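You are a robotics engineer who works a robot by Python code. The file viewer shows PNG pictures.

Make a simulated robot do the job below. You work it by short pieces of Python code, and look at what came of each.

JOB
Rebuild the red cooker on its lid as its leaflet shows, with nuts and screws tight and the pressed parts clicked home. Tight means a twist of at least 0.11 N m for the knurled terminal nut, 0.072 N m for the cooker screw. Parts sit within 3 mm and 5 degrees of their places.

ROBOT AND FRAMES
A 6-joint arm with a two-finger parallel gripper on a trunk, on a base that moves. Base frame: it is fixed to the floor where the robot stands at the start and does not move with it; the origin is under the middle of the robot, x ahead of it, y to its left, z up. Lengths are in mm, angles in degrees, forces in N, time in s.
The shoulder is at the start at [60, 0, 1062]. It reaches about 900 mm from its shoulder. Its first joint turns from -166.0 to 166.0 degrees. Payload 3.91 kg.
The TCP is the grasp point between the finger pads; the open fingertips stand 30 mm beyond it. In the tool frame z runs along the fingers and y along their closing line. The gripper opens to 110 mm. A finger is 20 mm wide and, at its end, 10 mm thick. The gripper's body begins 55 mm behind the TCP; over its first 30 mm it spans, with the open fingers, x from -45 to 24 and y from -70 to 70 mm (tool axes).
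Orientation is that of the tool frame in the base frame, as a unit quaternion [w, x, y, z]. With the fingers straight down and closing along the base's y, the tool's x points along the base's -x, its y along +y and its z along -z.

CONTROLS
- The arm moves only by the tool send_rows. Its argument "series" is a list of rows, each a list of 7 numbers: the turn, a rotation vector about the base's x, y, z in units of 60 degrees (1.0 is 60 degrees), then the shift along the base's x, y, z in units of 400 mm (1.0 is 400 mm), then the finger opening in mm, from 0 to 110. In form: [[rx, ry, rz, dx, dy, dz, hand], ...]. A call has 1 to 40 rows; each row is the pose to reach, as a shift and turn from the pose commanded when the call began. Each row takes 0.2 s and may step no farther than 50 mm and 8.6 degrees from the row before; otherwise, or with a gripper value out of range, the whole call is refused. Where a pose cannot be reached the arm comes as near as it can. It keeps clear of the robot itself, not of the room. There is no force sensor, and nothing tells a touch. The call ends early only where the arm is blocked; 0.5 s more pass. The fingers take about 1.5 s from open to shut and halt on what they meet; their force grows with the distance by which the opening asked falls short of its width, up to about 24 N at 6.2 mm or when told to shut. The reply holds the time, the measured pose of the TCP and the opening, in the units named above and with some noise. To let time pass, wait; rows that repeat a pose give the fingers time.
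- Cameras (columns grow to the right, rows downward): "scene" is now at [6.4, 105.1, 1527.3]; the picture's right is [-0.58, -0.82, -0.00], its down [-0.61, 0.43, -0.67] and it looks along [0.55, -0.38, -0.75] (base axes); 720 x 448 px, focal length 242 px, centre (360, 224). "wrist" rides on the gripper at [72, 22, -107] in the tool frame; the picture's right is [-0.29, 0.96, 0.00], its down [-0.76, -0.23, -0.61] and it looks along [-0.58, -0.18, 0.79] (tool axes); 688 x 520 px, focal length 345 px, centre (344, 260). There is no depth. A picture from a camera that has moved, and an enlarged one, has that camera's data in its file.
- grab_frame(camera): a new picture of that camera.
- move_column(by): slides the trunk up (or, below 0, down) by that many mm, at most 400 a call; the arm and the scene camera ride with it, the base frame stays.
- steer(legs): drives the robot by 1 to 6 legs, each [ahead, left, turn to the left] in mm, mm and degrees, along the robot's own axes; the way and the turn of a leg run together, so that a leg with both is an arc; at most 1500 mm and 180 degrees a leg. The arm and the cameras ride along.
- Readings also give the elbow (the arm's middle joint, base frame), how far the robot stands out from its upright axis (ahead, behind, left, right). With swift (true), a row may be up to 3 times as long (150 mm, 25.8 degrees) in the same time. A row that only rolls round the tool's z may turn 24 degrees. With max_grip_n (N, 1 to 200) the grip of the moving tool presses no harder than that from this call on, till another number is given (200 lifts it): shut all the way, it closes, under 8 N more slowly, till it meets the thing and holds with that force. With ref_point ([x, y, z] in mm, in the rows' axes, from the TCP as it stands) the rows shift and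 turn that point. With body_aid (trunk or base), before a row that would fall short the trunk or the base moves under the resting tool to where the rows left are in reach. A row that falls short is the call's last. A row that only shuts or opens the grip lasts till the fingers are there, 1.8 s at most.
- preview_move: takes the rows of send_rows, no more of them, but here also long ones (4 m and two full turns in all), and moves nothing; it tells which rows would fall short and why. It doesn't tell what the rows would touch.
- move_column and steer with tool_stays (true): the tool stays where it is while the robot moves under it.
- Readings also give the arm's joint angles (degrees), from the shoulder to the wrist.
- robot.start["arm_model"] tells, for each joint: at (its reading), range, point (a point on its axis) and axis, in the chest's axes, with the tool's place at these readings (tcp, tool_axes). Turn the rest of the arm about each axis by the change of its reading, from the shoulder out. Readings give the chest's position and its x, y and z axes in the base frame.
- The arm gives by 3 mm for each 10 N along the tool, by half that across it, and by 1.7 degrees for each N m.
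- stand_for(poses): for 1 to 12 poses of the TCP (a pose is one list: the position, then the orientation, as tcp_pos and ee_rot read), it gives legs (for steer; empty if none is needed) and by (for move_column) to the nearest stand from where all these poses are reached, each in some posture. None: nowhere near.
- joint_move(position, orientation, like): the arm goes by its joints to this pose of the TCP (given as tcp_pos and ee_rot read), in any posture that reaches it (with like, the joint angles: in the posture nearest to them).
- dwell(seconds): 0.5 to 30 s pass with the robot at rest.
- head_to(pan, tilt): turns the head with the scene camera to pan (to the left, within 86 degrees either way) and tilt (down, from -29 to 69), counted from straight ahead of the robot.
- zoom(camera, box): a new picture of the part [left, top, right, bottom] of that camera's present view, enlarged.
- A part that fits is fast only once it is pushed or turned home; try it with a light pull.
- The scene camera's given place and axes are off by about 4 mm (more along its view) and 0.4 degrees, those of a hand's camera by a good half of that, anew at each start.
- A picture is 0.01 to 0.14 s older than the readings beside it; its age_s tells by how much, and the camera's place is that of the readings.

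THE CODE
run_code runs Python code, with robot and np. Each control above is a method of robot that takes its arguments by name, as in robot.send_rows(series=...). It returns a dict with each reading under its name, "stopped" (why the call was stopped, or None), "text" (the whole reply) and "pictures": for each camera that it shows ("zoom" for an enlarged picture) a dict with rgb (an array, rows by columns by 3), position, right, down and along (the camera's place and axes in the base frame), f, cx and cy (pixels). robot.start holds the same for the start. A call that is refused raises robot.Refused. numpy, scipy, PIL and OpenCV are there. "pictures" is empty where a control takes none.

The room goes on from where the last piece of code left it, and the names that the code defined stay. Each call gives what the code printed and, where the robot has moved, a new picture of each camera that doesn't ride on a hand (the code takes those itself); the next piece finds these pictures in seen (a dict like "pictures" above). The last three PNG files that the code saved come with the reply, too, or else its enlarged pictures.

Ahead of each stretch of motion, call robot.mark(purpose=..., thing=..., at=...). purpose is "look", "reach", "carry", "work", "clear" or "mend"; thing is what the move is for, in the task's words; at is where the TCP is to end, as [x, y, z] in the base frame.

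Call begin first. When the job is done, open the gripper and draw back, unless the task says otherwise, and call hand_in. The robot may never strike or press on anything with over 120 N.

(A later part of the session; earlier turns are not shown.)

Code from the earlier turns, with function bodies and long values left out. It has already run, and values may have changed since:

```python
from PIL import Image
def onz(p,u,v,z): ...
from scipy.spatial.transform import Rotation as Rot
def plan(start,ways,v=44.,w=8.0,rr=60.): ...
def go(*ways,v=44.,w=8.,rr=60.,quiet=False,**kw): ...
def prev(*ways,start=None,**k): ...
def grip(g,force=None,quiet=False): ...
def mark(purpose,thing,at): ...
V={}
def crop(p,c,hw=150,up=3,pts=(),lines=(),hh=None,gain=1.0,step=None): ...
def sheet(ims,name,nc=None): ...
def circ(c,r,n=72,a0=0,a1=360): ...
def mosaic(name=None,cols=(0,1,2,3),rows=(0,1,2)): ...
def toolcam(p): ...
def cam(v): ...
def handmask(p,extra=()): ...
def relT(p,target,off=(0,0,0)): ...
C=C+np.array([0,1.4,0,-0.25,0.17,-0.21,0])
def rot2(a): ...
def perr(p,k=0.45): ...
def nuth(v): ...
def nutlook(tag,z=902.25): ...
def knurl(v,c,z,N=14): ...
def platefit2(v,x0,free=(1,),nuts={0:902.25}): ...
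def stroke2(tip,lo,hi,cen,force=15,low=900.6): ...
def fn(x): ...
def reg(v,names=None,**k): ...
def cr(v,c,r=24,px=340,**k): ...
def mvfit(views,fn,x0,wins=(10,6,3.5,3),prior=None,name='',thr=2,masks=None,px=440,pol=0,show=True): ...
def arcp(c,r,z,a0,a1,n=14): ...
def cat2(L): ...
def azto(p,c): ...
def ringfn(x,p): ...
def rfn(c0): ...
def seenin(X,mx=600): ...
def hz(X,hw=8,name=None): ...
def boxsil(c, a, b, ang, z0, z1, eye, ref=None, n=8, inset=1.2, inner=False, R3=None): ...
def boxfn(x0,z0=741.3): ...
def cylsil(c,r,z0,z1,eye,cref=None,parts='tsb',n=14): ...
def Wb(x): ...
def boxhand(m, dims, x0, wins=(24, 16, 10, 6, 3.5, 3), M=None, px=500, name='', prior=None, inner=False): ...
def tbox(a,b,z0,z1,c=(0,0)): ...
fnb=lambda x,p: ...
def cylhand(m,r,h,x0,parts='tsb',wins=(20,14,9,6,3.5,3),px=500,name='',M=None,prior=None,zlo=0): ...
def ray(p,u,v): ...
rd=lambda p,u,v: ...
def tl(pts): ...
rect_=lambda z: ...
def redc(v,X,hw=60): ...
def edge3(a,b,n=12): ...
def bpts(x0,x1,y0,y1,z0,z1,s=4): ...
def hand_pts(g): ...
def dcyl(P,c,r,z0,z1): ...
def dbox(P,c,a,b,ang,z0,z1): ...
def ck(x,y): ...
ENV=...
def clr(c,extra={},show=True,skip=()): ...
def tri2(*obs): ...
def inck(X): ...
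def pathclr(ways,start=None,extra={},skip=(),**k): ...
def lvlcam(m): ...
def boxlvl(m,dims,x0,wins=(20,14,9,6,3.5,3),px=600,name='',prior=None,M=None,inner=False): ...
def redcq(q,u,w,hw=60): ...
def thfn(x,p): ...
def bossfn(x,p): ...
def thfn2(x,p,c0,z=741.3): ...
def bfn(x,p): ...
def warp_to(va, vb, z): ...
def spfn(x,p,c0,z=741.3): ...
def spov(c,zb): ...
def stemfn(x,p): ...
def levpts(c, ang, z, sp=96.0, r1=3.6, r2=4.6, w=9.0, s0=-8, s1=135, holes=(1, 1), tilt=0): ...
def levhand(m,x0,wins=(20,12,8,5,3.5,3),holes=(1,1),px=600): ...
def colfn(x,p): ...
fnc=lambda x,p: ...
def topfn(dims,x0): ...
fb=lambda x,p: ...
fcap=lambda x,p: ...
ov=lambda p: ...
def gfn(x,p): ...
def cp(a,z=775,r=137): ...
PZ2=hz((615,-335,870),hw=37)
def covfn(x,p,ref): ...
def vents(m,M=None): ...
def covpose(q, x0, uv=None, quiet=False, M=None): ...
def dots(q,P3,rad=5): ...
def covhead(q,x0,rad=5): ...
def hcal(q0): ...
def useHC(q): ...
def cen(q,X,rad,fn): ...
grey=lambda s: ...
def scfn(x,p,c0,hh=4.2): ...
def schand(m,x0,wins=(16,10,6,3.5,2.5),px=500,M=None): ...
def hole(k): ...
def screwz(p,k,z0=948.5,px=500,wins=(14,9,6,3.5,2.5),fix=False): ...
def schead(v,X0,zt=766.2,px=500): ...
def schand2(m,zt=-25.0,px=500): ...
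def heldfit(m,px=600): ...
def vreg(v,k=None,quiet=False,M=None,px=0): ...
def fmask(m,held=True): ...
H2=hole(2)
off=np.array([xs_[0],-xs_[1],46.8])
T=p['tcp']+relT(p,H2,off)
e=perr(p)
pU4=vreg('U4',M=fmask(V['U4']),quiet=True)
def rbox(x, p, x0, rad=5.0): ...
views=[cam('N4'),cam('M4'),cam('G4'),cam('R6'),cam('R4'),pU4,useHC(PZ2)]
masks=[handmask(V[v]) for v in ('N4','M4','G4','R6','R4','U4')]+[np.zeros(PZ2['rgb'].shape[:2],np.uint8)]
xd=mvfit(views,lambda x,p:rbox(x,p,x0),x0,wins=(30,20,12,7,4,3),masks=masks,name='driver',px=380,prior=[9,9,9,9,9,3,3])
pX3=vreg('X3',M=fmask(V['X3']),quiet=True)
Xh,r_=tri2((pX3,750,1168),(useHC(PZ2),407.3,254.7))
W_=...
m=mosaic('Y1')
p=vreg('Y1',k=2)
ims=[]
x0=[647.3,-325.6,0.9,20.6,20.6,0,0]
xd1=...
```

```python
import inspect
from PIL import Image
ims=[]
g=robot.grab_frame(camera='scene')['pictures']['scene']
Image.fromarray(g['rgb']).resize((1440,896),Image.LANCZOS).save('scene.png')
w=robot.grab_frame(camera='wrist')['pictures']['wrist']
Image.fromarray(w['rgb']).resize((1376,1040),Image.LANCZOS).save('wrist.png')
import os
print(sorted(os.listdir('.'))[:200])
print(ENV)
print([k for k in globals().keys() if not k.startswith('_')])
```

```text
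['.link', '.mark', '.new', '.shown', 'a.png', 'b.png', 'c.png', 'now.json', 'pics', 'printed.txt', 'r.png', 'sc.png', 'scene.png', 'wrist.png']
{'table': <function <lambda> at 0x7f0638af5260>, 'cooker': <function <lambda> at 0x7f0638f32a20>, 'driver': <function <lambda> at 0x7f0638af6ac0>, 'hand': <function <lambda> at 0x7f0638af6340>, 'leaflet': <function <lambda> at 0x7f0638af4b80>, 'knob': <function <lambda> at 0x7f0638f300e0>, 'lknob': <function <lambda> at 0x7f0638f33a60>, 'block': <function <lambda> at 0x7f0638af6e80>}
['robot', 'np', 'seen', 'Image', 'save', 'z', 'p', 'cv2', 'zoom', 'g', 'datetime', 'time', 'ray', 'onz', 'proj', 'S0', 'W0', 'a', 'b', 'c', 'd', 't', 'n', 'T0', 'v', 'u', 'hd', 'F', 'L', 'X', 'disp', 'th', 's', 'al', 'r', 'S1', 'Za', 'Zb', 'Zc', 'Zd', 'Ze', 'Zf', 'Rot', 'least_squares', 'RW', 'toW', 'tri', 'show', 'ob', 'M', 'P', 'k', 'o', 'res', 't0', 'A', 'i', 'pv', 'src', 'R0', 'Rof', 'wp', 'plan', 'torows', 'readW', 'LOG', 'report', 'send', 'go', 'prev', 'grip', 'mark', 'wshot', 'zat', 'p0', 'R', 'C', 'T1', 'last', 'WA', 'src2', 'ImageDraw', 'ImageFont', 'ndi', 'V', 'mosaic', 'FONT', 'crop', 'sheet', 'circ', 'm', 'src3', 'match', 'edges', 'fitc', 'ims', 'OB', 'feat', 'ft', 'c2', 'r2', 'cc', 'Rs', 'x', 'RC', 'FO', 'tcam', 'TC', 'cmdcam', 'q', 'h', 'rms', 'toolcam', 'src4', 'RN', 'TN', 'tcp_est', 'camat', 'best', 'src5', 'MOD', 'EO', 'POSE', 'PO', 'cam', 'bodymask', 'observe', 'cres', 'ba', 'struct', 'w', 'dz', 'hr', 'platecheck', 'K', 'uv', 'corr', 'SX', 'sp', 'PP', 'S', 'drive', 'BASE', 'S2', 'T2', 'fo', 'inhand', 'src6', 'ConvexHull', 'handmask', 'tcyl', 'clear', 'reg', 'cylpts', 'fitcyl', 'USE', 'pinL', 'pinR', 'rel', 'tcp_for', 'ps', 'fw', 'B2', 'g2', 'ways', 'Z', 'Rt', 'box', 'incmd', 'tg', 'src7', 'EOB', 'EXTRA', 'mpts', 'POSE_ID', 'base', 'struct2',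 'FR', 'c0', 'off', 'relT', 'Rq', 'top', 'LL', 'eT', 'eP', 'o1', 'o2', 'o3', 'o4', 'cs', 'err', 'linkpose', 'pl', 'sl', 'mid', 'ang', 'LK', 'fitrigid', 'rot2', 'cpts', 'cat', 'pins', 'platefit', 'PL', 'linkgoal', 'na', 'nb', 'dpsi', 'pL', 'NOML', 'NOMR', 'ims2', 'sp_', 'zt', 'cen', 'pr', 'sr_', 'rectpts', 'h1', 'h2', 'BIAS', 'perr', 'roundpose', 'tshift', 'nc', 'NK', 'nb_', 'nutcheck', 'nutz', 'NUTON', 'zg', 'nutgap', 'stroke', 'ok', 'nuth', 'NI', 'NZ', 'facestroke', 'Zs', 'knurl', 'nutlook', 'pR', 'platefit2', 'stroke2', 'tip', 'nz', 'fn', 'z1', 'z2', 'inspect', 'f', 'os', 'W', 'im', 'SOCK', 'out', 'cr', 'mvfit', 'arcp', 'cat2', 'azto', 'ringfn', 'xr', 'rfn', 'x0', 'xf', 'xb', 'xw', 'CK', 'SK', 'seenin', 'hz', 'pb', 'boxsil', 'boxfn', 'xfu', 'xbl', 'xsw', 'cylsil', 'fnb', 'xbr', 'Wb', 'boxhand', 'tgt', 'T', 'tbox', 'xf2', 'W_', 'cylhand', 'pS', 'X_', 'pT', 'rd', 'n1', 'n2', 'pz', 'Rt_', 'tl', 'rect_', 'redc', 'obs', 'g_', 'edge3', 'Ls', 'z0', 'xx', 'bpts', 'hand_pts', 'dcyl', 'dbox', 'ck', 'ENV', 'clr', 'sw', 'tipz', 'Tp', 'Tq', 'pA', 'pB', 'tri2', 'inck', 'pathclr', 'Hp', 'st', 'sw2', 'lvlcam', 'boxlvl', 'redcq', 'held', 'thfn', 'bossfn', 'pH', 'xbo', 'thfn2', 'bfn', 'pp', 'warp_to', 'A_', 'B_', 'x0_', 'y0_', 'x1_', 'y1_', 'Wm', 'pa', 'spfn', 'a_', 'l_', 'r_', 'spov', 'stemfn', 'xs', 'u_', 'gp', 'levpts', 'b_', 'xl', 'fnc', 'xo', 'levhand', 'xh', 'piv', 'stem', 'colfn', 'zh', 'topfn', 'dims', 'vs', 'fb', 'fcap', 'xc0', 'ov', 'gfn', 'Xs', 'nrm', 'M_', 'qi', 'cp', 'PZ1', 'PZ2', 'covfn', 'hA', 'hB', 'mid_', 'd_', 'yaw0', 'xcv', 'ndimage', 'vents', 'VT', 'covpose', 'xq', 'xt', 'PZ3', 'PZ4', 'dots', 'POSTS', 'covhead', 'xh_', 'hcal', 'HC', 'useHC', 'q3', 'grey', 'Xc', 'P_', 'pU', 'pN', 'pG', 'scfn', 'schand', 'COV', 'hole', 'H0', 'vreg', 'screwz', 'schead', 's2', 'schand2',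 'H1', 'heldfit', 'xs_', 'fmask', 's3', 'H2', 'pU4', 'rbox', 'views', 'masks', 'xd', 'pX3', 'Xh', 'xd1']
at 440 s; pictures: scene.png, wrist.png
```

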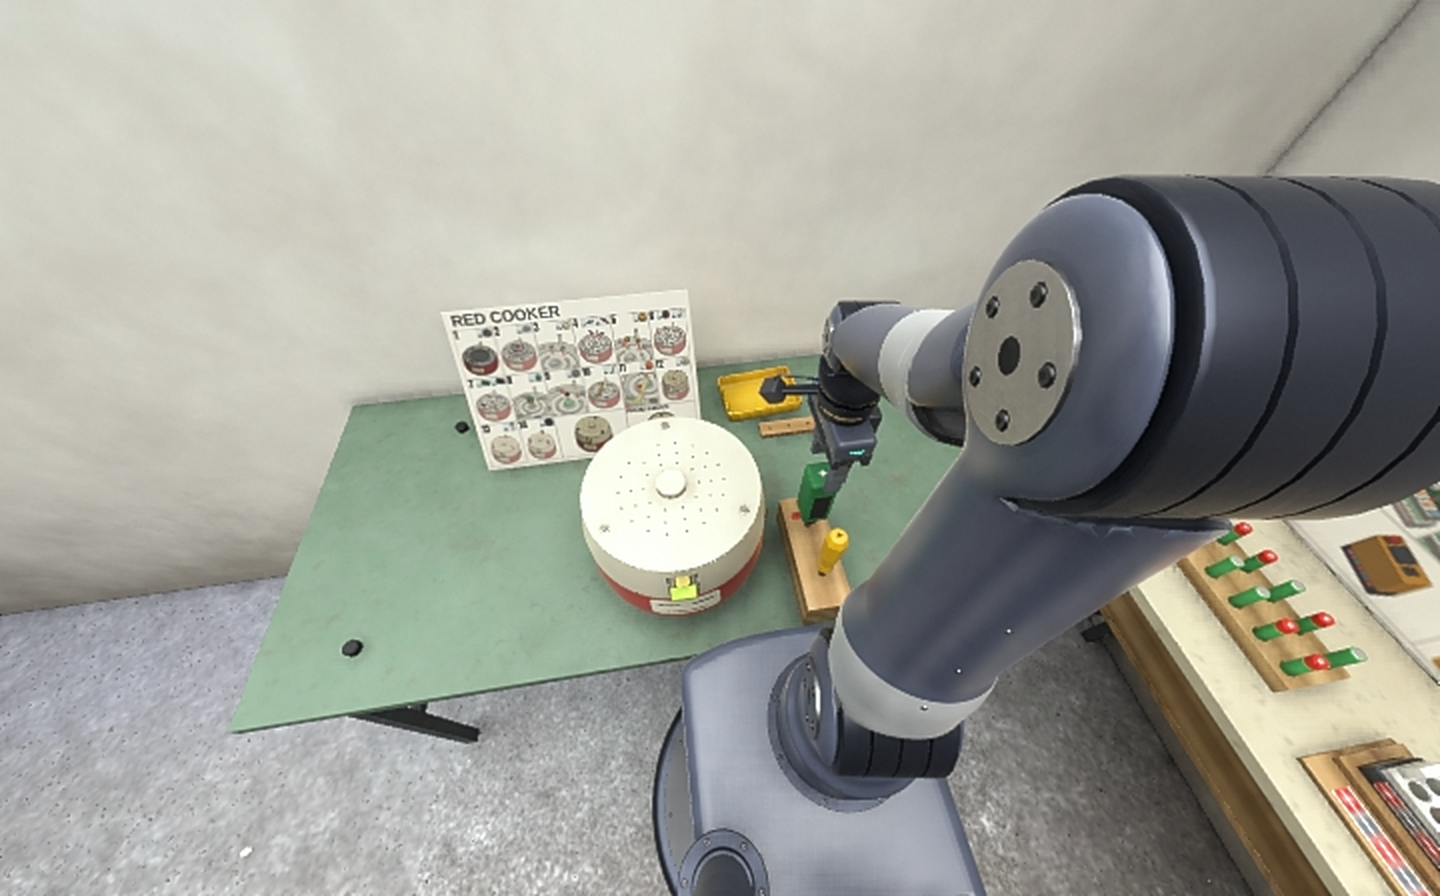

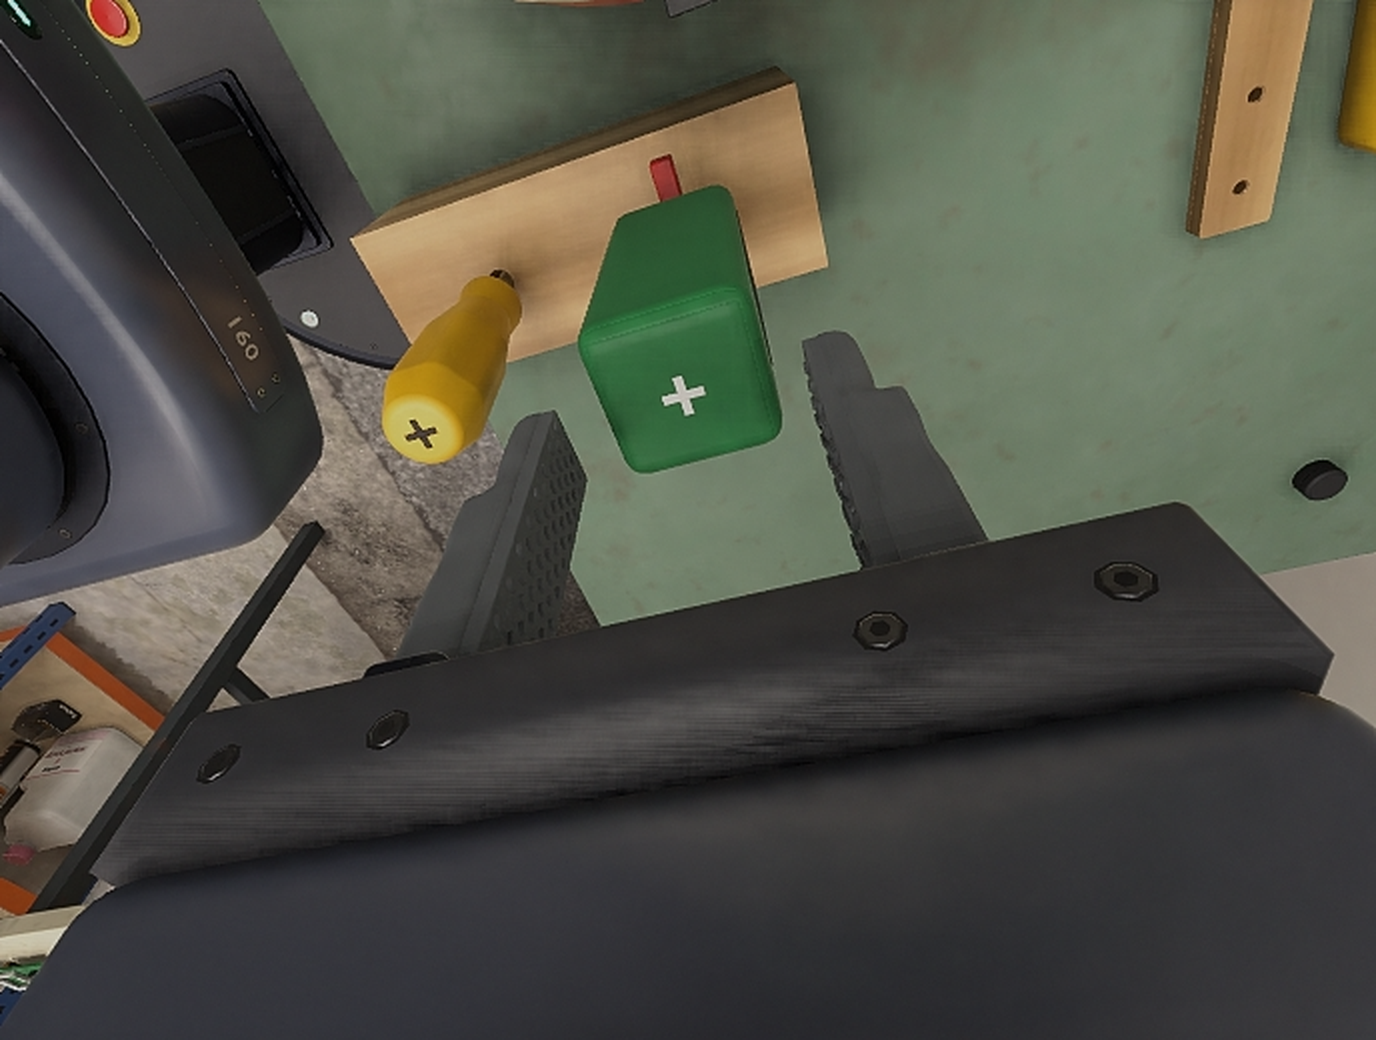

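```python
z1=robot.zoom(camera='scene',box=[238,205,318,240])['pictures']['zoom']; Image.fromarray(z1['rgb']).resize((z1['rgb'].shape[1]*2,z1['rgb'].shape[0]*2),Image.LANCZOS).save('a.png')
z2=robot.zoom(camera='scene',box=[350,220,470,295])['pictures']['zoom']; Image.fromarray(z2['rgb']).resize((z2['rgb'].shape[1]*2,z2['rgb'].shape[0]*2),Image.LANCZOS).save('b.png')
z3=robot.zoom(camera='scene',box=[290,180,370,230])['pictures']['zoom']; Image.fromarray(z3['rgb']).resize((z3['rgb'].shape[1]*2,z3['rgb'].shape[0]*2),Image.LANCZOS).save('c.png')
print(z1['rgb'].shape)
```

```text
(448, 720, 3)
at 440 s; pictures: a.png, b.png, c.png
```

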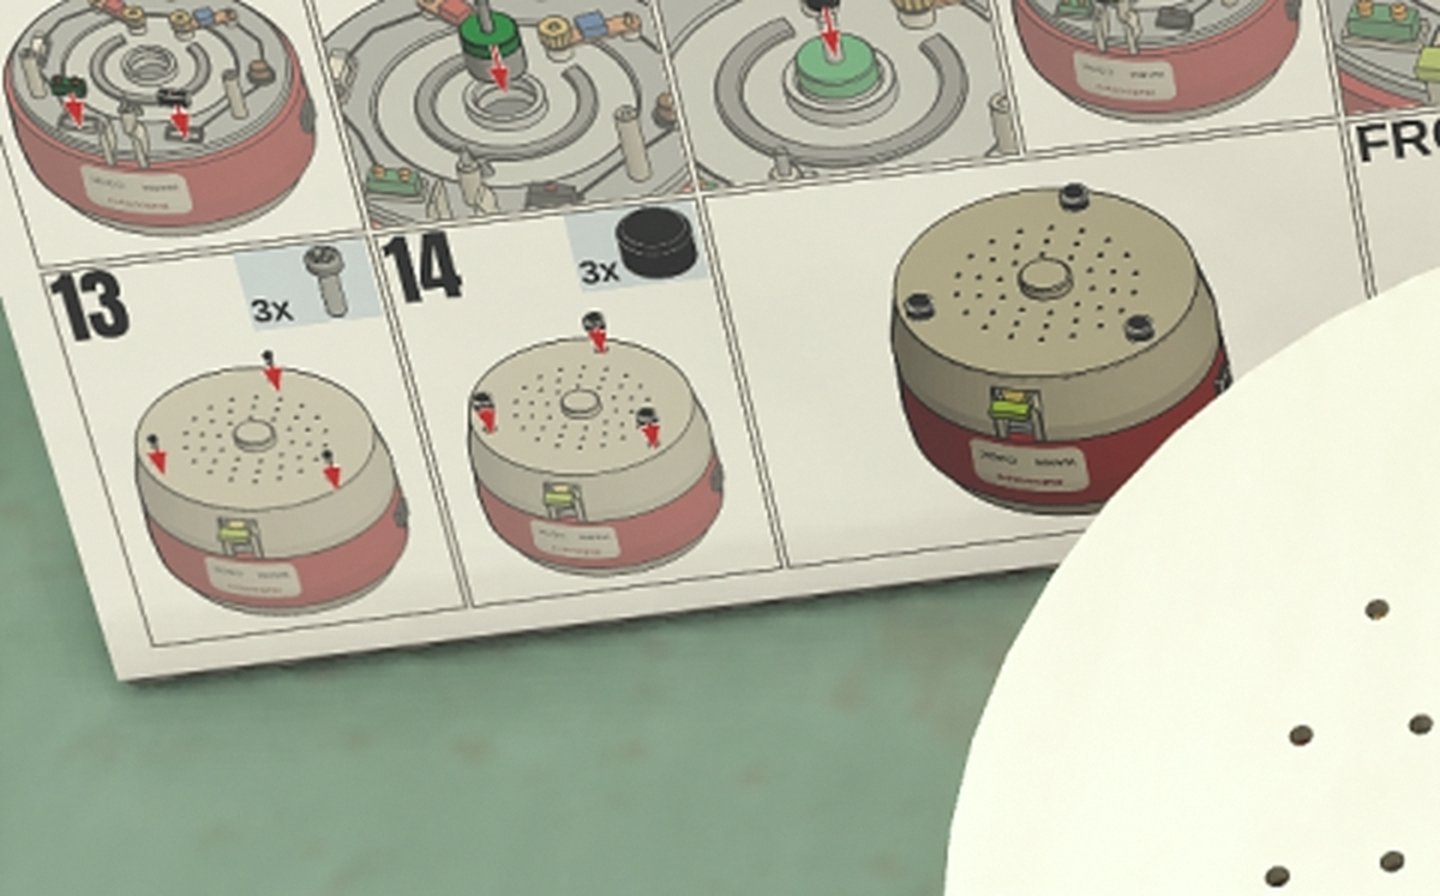

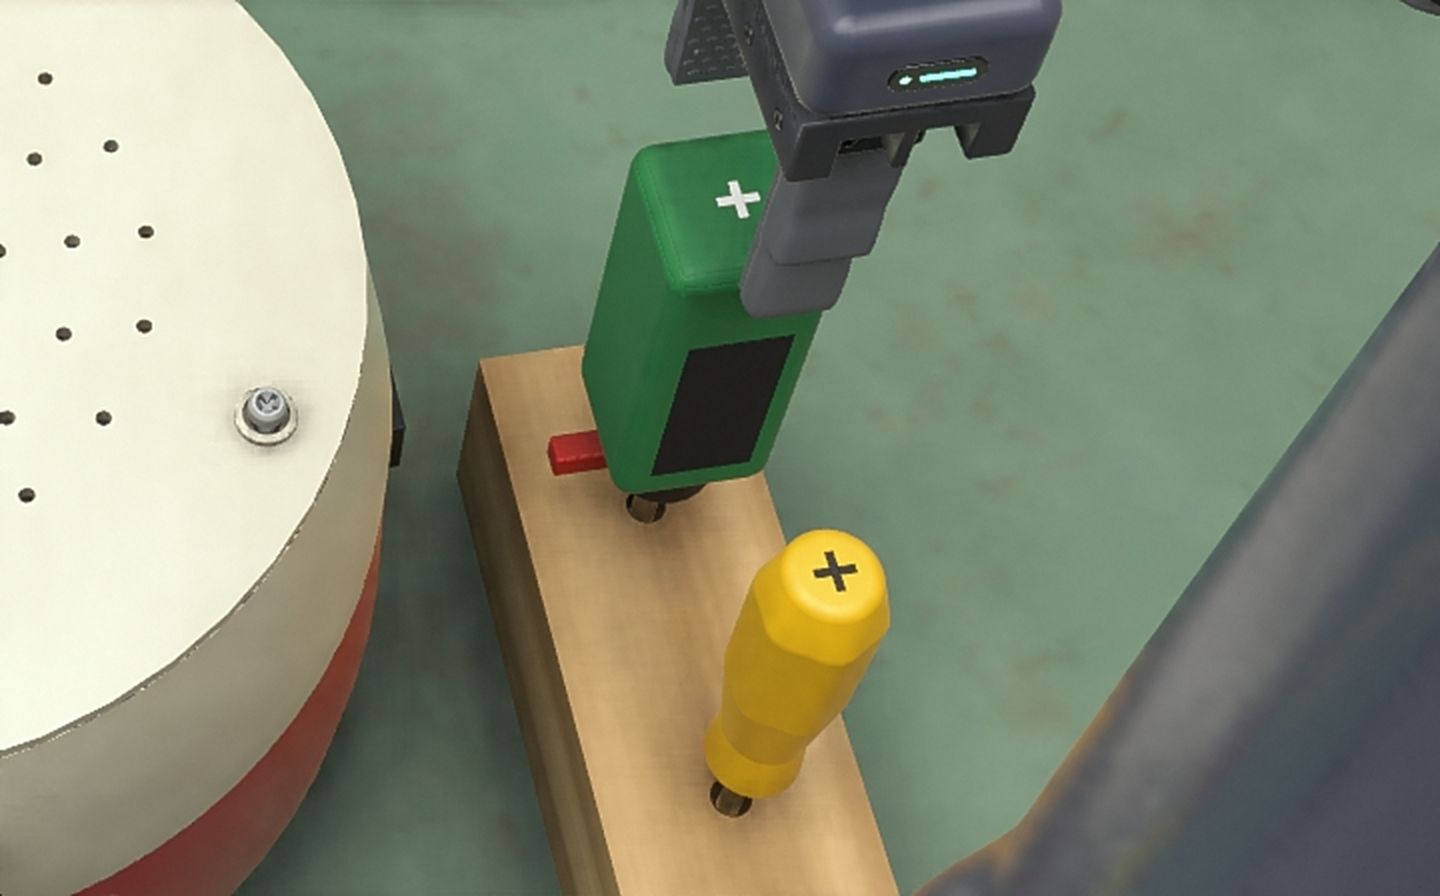

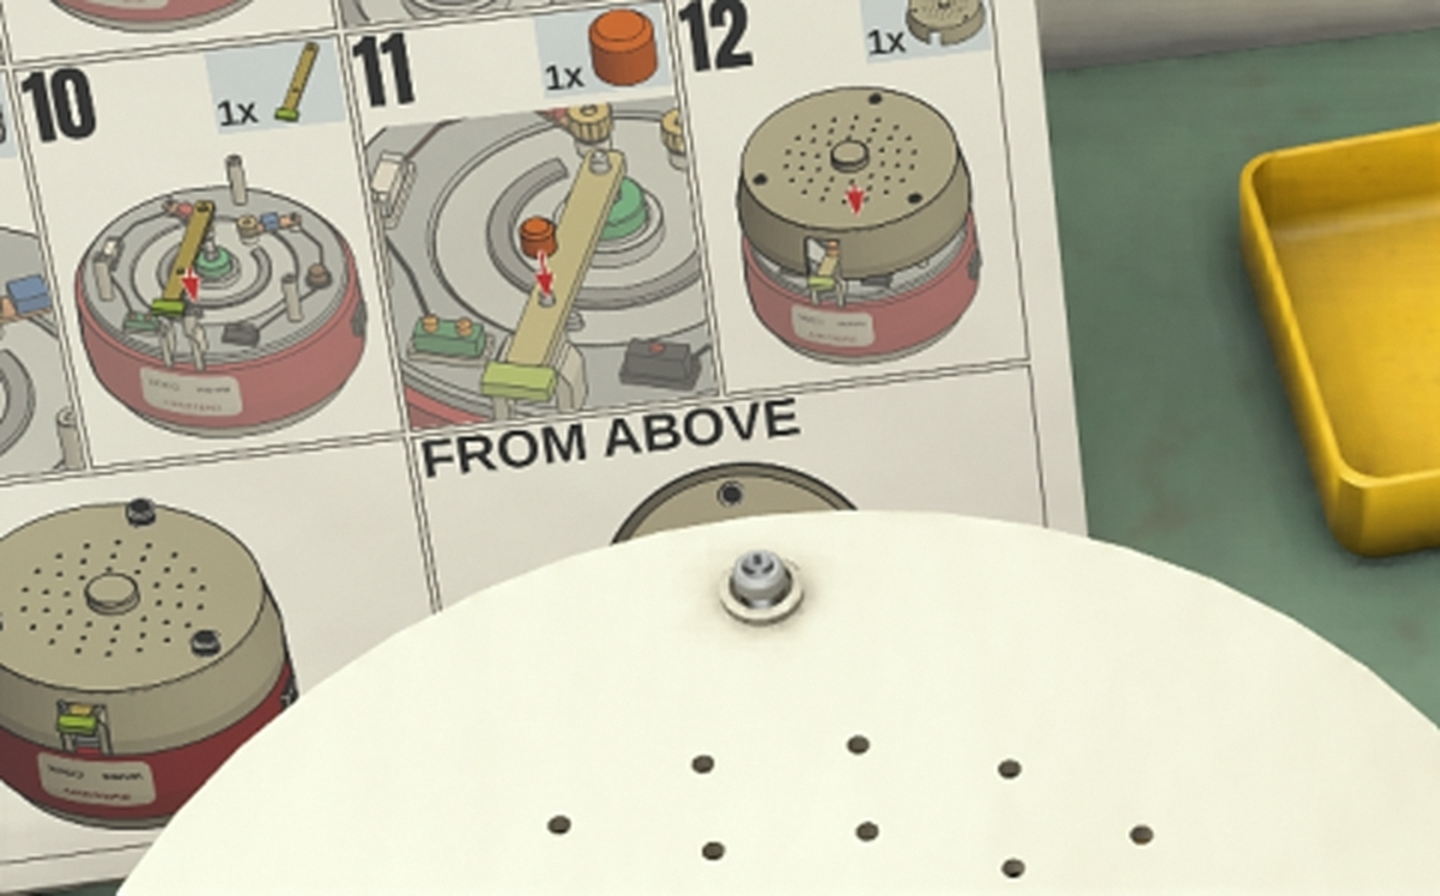

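```python
mark('reach','electric screwdriver',[647.4,-325.6,915.5])
go(dict(f=647.4,l=-325.6,z=945,psi=90.8,v=25),dict(z=915.5,v=12))
mosaic('Y2')
ims=[]
m=V['Y2']
Image.fromarray(robot.grab_frame(camera='wrist')['pictures']['wrist']['rgb']).resize((1376,1040),Image.LANCZOS).save('wrist.png')
h=hz([647,-325.6,900],hw=36); Image.fromarray(h['rgb']).resize((1440,896),Image.LANCZOS).save('b.png')
print(xd1, xd)
```

```text
t 441.4 cmd [ 647.4 -325.6  915.5   90.8    0.     0.    54. ] | err [ 0.42 -0.43 -1.5 ] rot [-0.35  0.08  0.05] | w 54.0 | j [9.1, 24.0, 0.0, 119.5, -0.5, 36.6, 80.7] | trunk 88.0 | stop None
[ 647.78 -324.22    0.99] [ 647.36 -325.76    0.94   20.68   20.5    -0.34   -0.21]
at 441 s; pictures: scene, wrist.png, b.png
```

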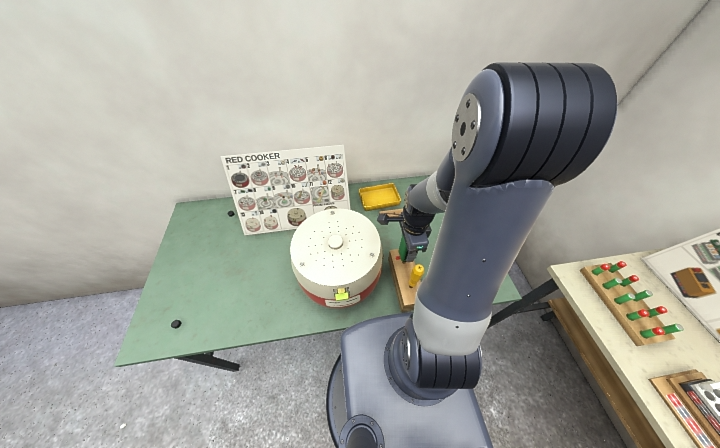

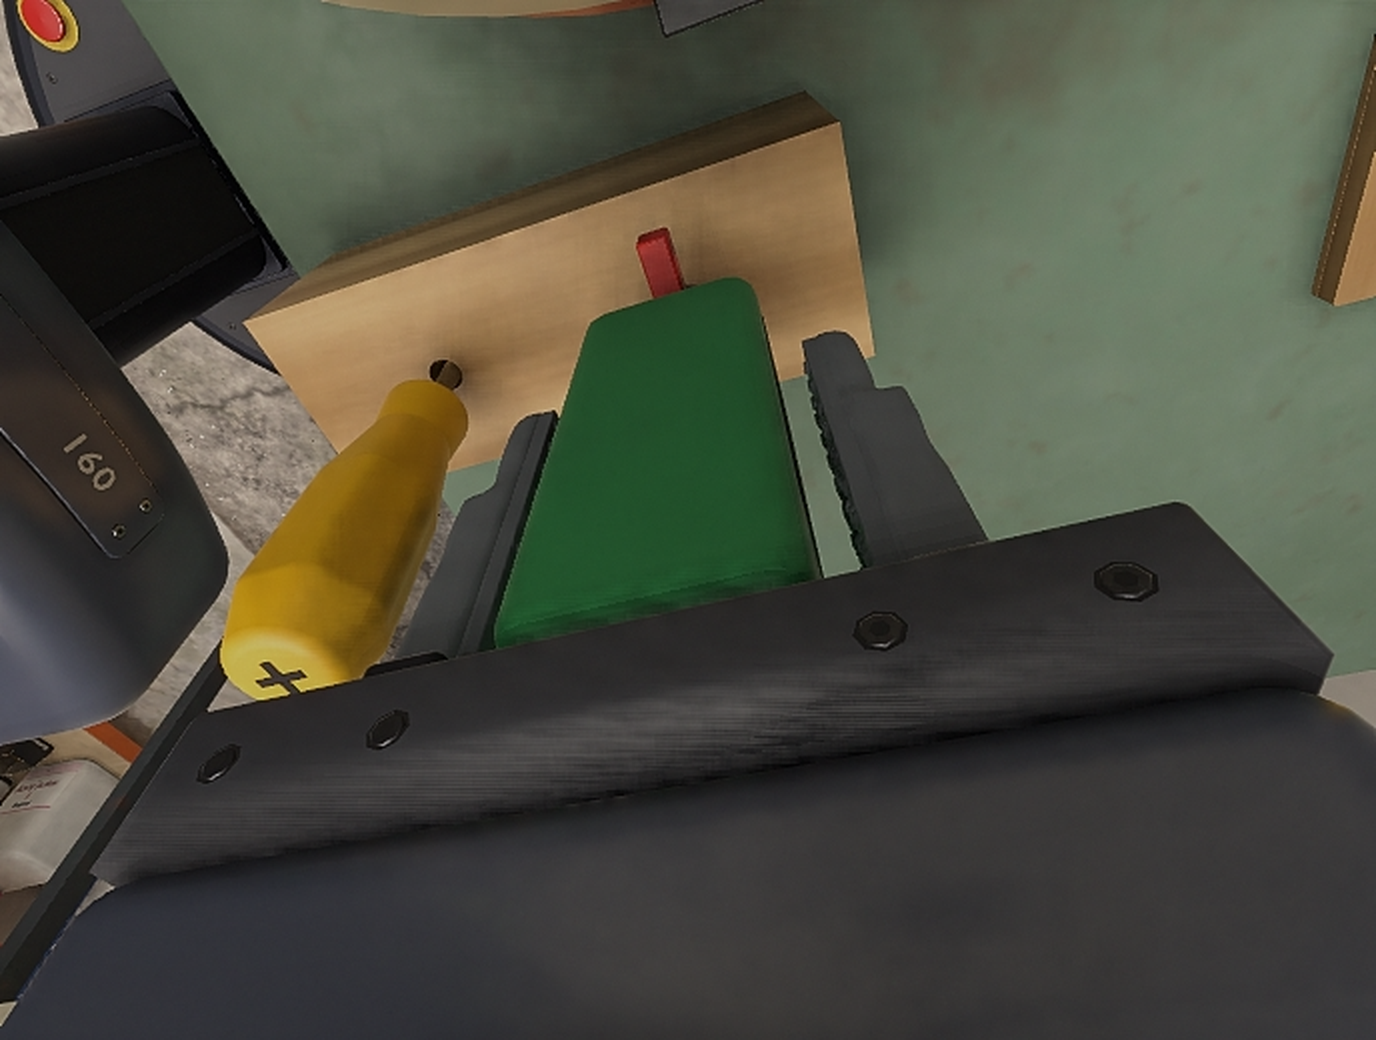

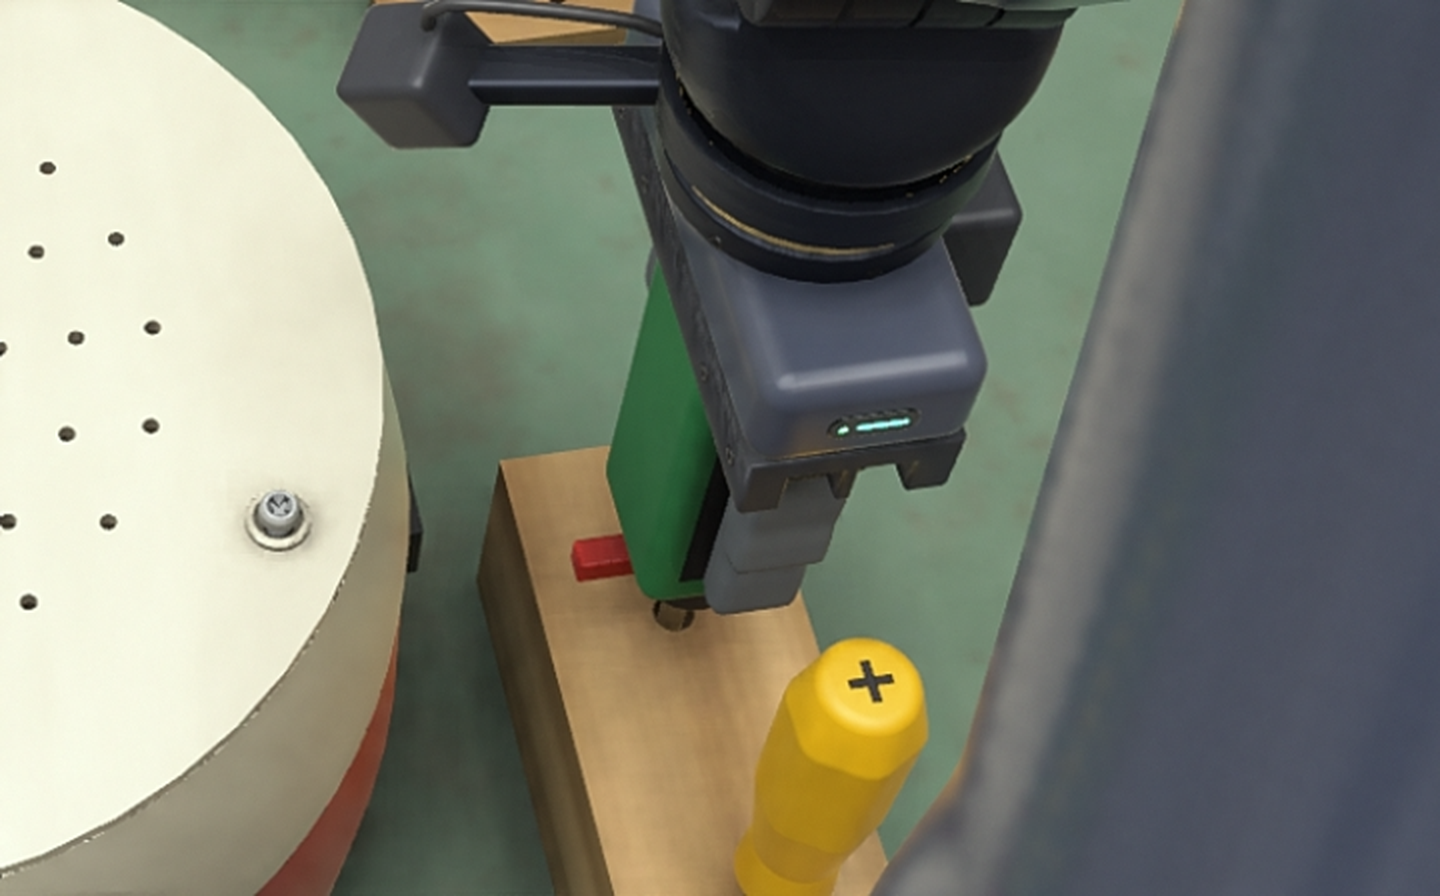

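```python
ims=[]
m=V['Y2']; p=lvlcam(m)
print({k:(np.round(v,3) if isinstance(v,np.ndarray) and v.size<10 else None) for k,v in p.items() if k not in('rgb',)})
pt=toolcam(m); print({k:(np.round(v,3) if isinstance(v,np.ndarray) and v.size<10 else None) for k,v in pt.items() if k not in('rgb',)})
pc=cam('Y2'); print(pc['position'],pc.get('tcp'))
```

```text
{'position': array([ 20.79,  72.19, 108.71]), 'right': array([ 0.96, -0.28,  0.  ]), 'down': array([-0.22, -0.76,  0.61]), 'along': array([-0.17, -0.58, -0.8 ]), 'f': None, 'cx': None, 'cy': None, 'age_s': None, 'C': array([ 647.4, -325.6,  915.5,   90.8,    0. ,    0. ,   54. ]), 'read': None}
{'position': array([ 71.89, -21.8 , 108.71]), 'right': array([-0.29, -0.96,  0.  ]), 'down': array([-0.76,  0.23,  0.61]), 'along': array([-0.58,  0.18, -0.8 ]), 'f': None, 'cx': None, 'cy': None, 'age_s': None, 'C': array([ 647.4, -325.6,  915.5,   90.8,    0. ,    0. ,   54. ]), 'read': None}
[ 668.04 -252.84 1022.9 ] [ 647.23 -325.41  914.45]
at 441 s; pictures: none, as the robot has not moved
```

```python
ims=[]
def drvfit(v,x0=(0,0,0,0,0),zb=-53,show=True,prior=(3,3,1.0,1.5,1.5)):
    # toolcam frame: x toward the camera, y, z up; x=[cx,cy,yaw,rx,ry]
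    m=V[v]; p=toolcam(m); e=p['position']; rad=5.0; a=b=20.55
    def fn(x,p):
        R3=Rot.from_rotvec(np.radians([x[3],x[4],0])).as_matrix(); L_=[]; o=np.array([x[0],x[1],0.])
        # left silhouette (corner +x,+y), right silhouette (corner +x,-y) or (-x,-y)
        for (sx,sy,s) in ((1,1,1),):
            c=rot2(x[2])@np.array([sx*(a-rad),sy*(b-rad)]); dd=x[:2]+c-e[:2]; nn=np.array([dd[1],-dd[0]])/np.linalg.norm(dd)
            if nn[1]<0: nn=-nn
            zz=np.linspace(zb+9,38,20); L_.append((o+np.c_[np.tile(c+rad*nn,(20,1)),zz]@R3.T,np.tile([0,0,1.],(20,1))))
        return cat2(L_)
    X,_=fn(np.array(x0,float),p)
    bx=[np.array([[20.55,y,z] for y in np.linspace(-15,15,5)]) for z in (zb+3,)]
    ln=[(X,0)]+[(b_,1) for b_ in bx]+[(np.array([[x_,-20.55,z] for z in np.linspace(zb,45,5)]),2) for x_ in (15.5,)]
    ims.append(crop(p,np.array([15,0,-10.]),hw=560,up=1.0,lines=ln,pts=[np.array([0,0,-130.]),np.array([0,0,-160.])]))
print(V['Y2']['rgb'].shape,V['Y2']['f'])
drvfit('Y2')
sheet(ims,'a.png',1)
```

```text
(1560, 2752, 3) 1379.4
at 441 s; pictures: a.png
```

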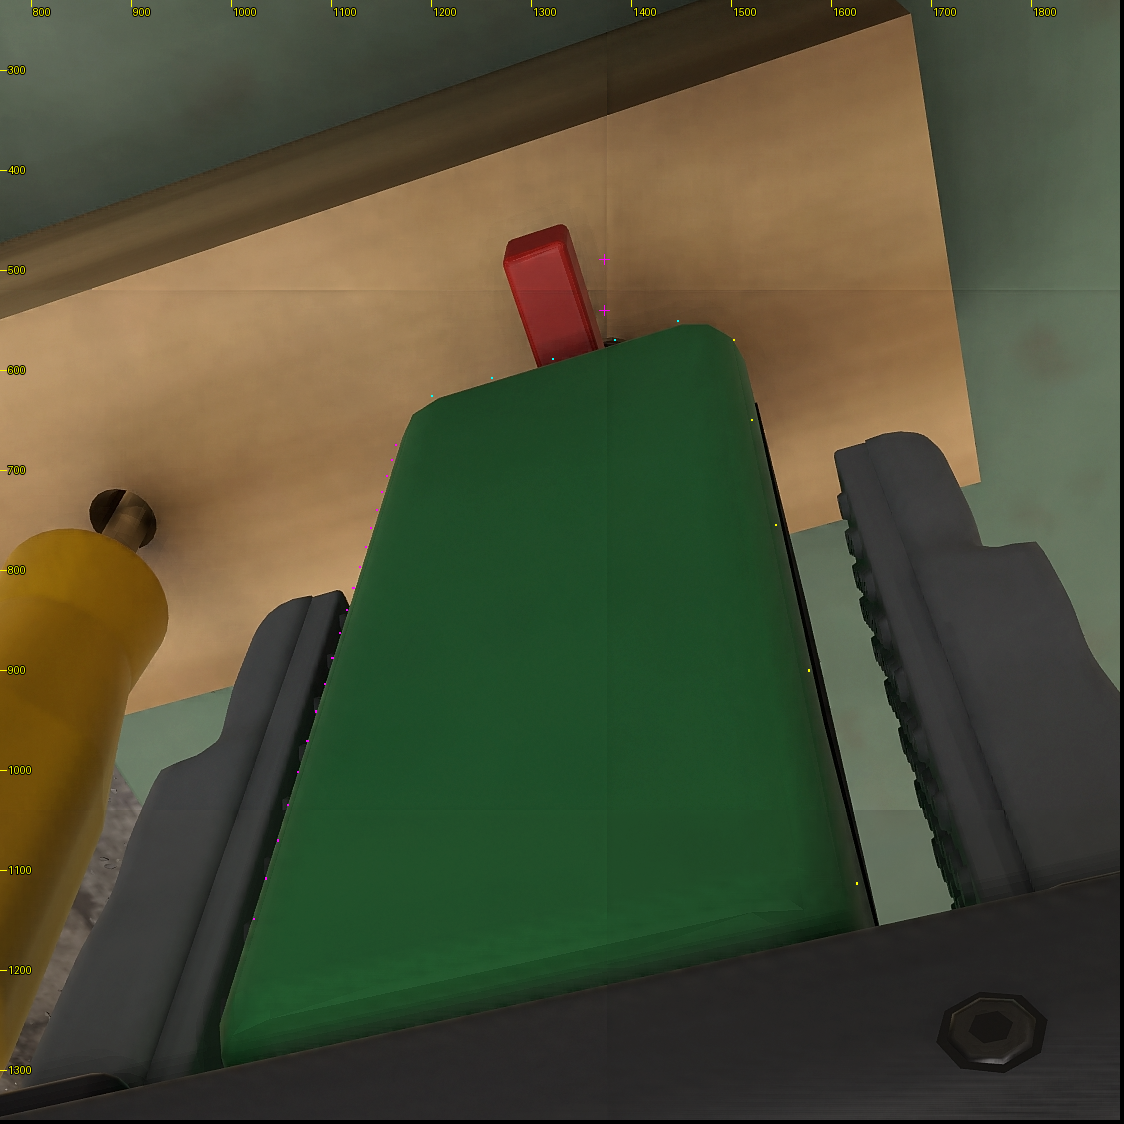

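```python
pt=toolcam(V['Y2']); print(onz(pt,1384,569,-101.2), onz(pt,1384,569,-100.2))
grip(30,200)
ims=[]
for i in range(3):
    z=robot.zoom(camera='wrist',box=[280,90,400,181])['pictures']['zoom']; ims.append(Image.fromarray(z['rgb']))
mosaic('Y3'); drvfit('Y3')
sheet(ims[:3],'b.png',3); sheet(ims[3:],'a.png',1)
```

```text
[   4.12   -2.9  -101.2 ] [   4.45   -2.99 -100.2 ]
t 442.2 cmd [ 647.4 -325.6  915.5   90.8    0.     0.    30. ] | err [ 0.46  0.82 -0.2 ] rot [-0.39  0.24  0.11] | w 42.0 | j [9.0, 23.9, 0.0, 119.4, -0.8, 36.7, 81.0] | trunk 88.0 | stop None
at 442 s; pictures: scene, a.png
```

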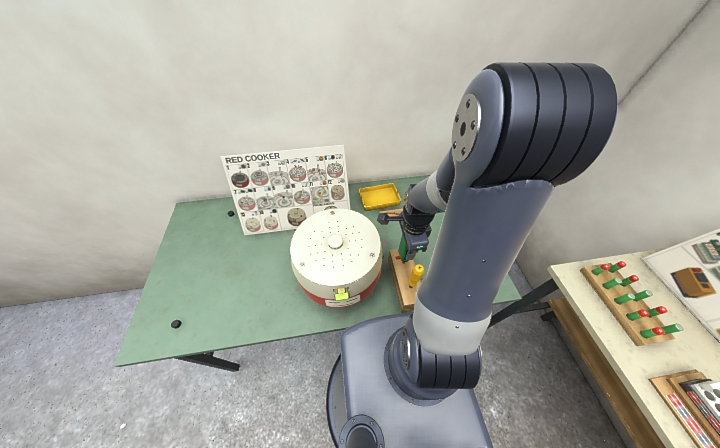

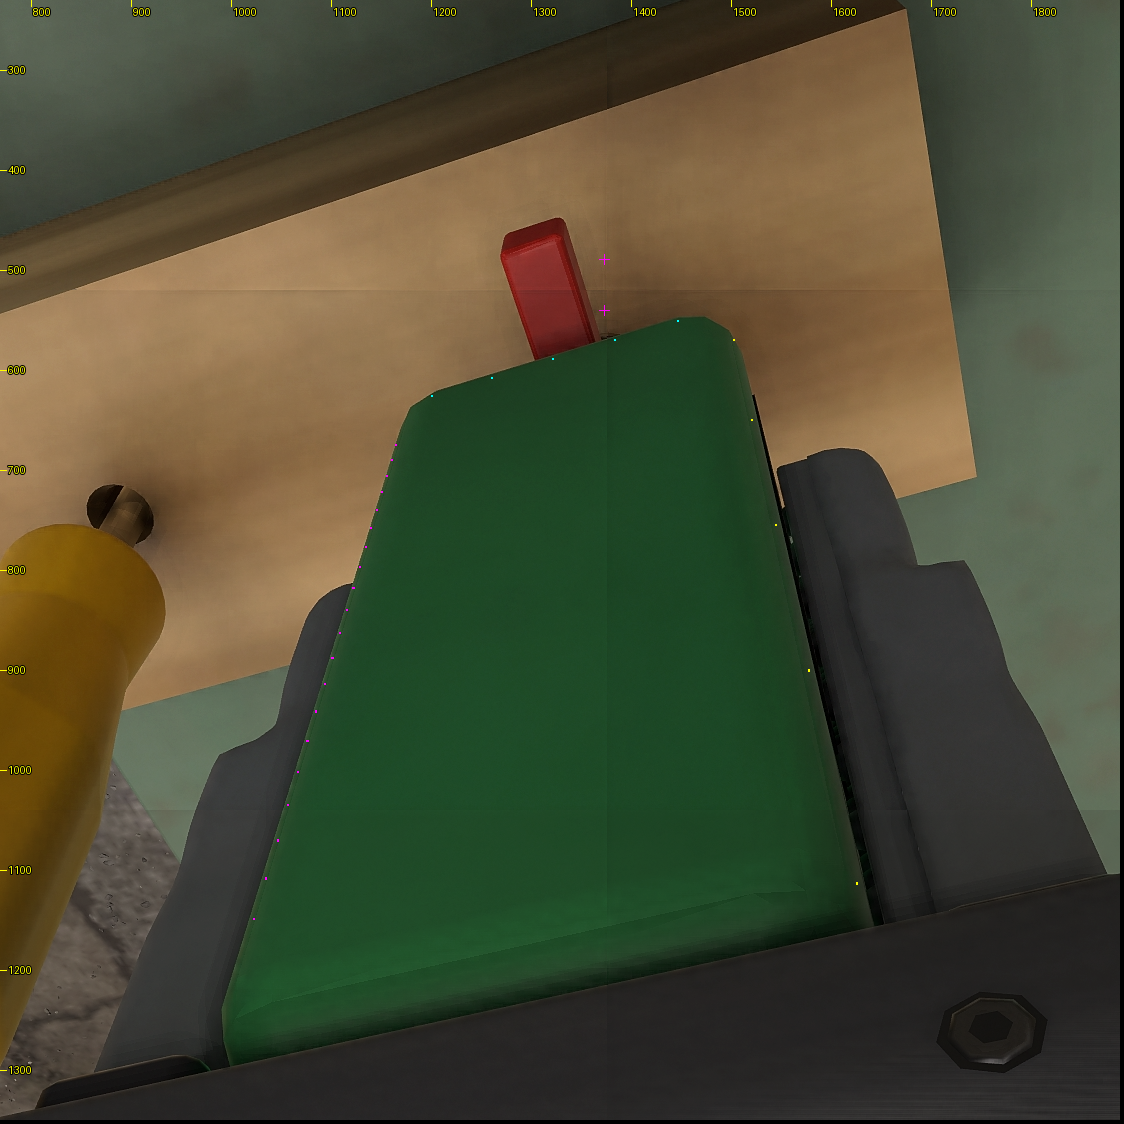

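```python
H2=hole(2); print(H2)
ways=[dict(z=1000,v=25),dict(z=1135),dict(f=H2[0],l=H2[1],z=1146)]
print(prev(*ways))
```

```text
[ 618.69 -210.67  940.7 ]
11 rows: every row is in reach
None
at 442 s; pictures: scene
```

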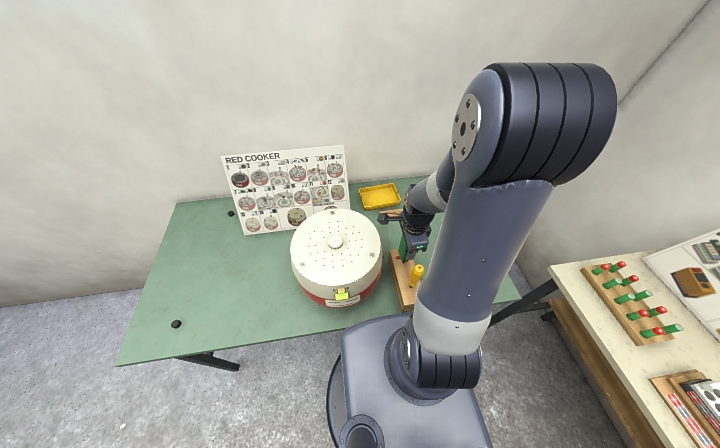

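```python
mark('carry','electric screwdriver',[H2[0],H2[1],1146])
ways=[dict(z=1000,v=25),dict(z=1146),dict(f=H2[0],l=H2[1],z=1146)]
print(np.round(np.array(plan(C,ways,rr=45)),1))
go(*ways,rr=45)
ims=[]
mosaic('Y4'); drvfit('Y4')
h=hz([H2[0],H2[1],1000],hw=36); Image.fromarray(h['rgb']).resize((1440,896),Image.LANCZOS).save('b.png')
sheet(ims,'a.png',1)
```

```text
[[ 647.4 -325.6  922.9   90.8    0.     0.    30. ]
 [ 647.4 -325.6  943.8   90.8    0.     0.    30. ]
 [ 647.4 -325.6  967.9   90.8    0.     0.    30. ]
 [ 647.4 -325.6  996.8   90.8    0.     0.    30. ]
 [ 647.4 -325.6 1032.2   90.8    0.     0.    30. ]
 [ 647.4 -325.6 1073.3   90.8    0.     0.    30. ]
 [ 647.1 -324.4 1114.6   90.8    0.     0.    30. ]
 [ 640.8 -299.1 1143.8   90.8    0.     0.    30. ]
 [ 630.8 -259.1 1146.    90.8    0.     0.    30. ]
 [ 621.8 -223.3 1146.    90.8    0.     0.    30. ]
 [ 618.7 -210.7 1146.    90.8    0.     0.    30. ]]
t 444.9 cmd [ 618.69 -210.67 1146.     90.8     0.      0.     30.  ] | err [ 1.07 -1.27  1.4 ] rot [ 0.    0.   -0.04] | w 42.0 | j [-14.1, -4.4, 0.0, 101.4, 0.0, 83.0, 103.5] | trunk 88.0 | stop None
at 445 s; pictures: scene, b.png, a.png
```

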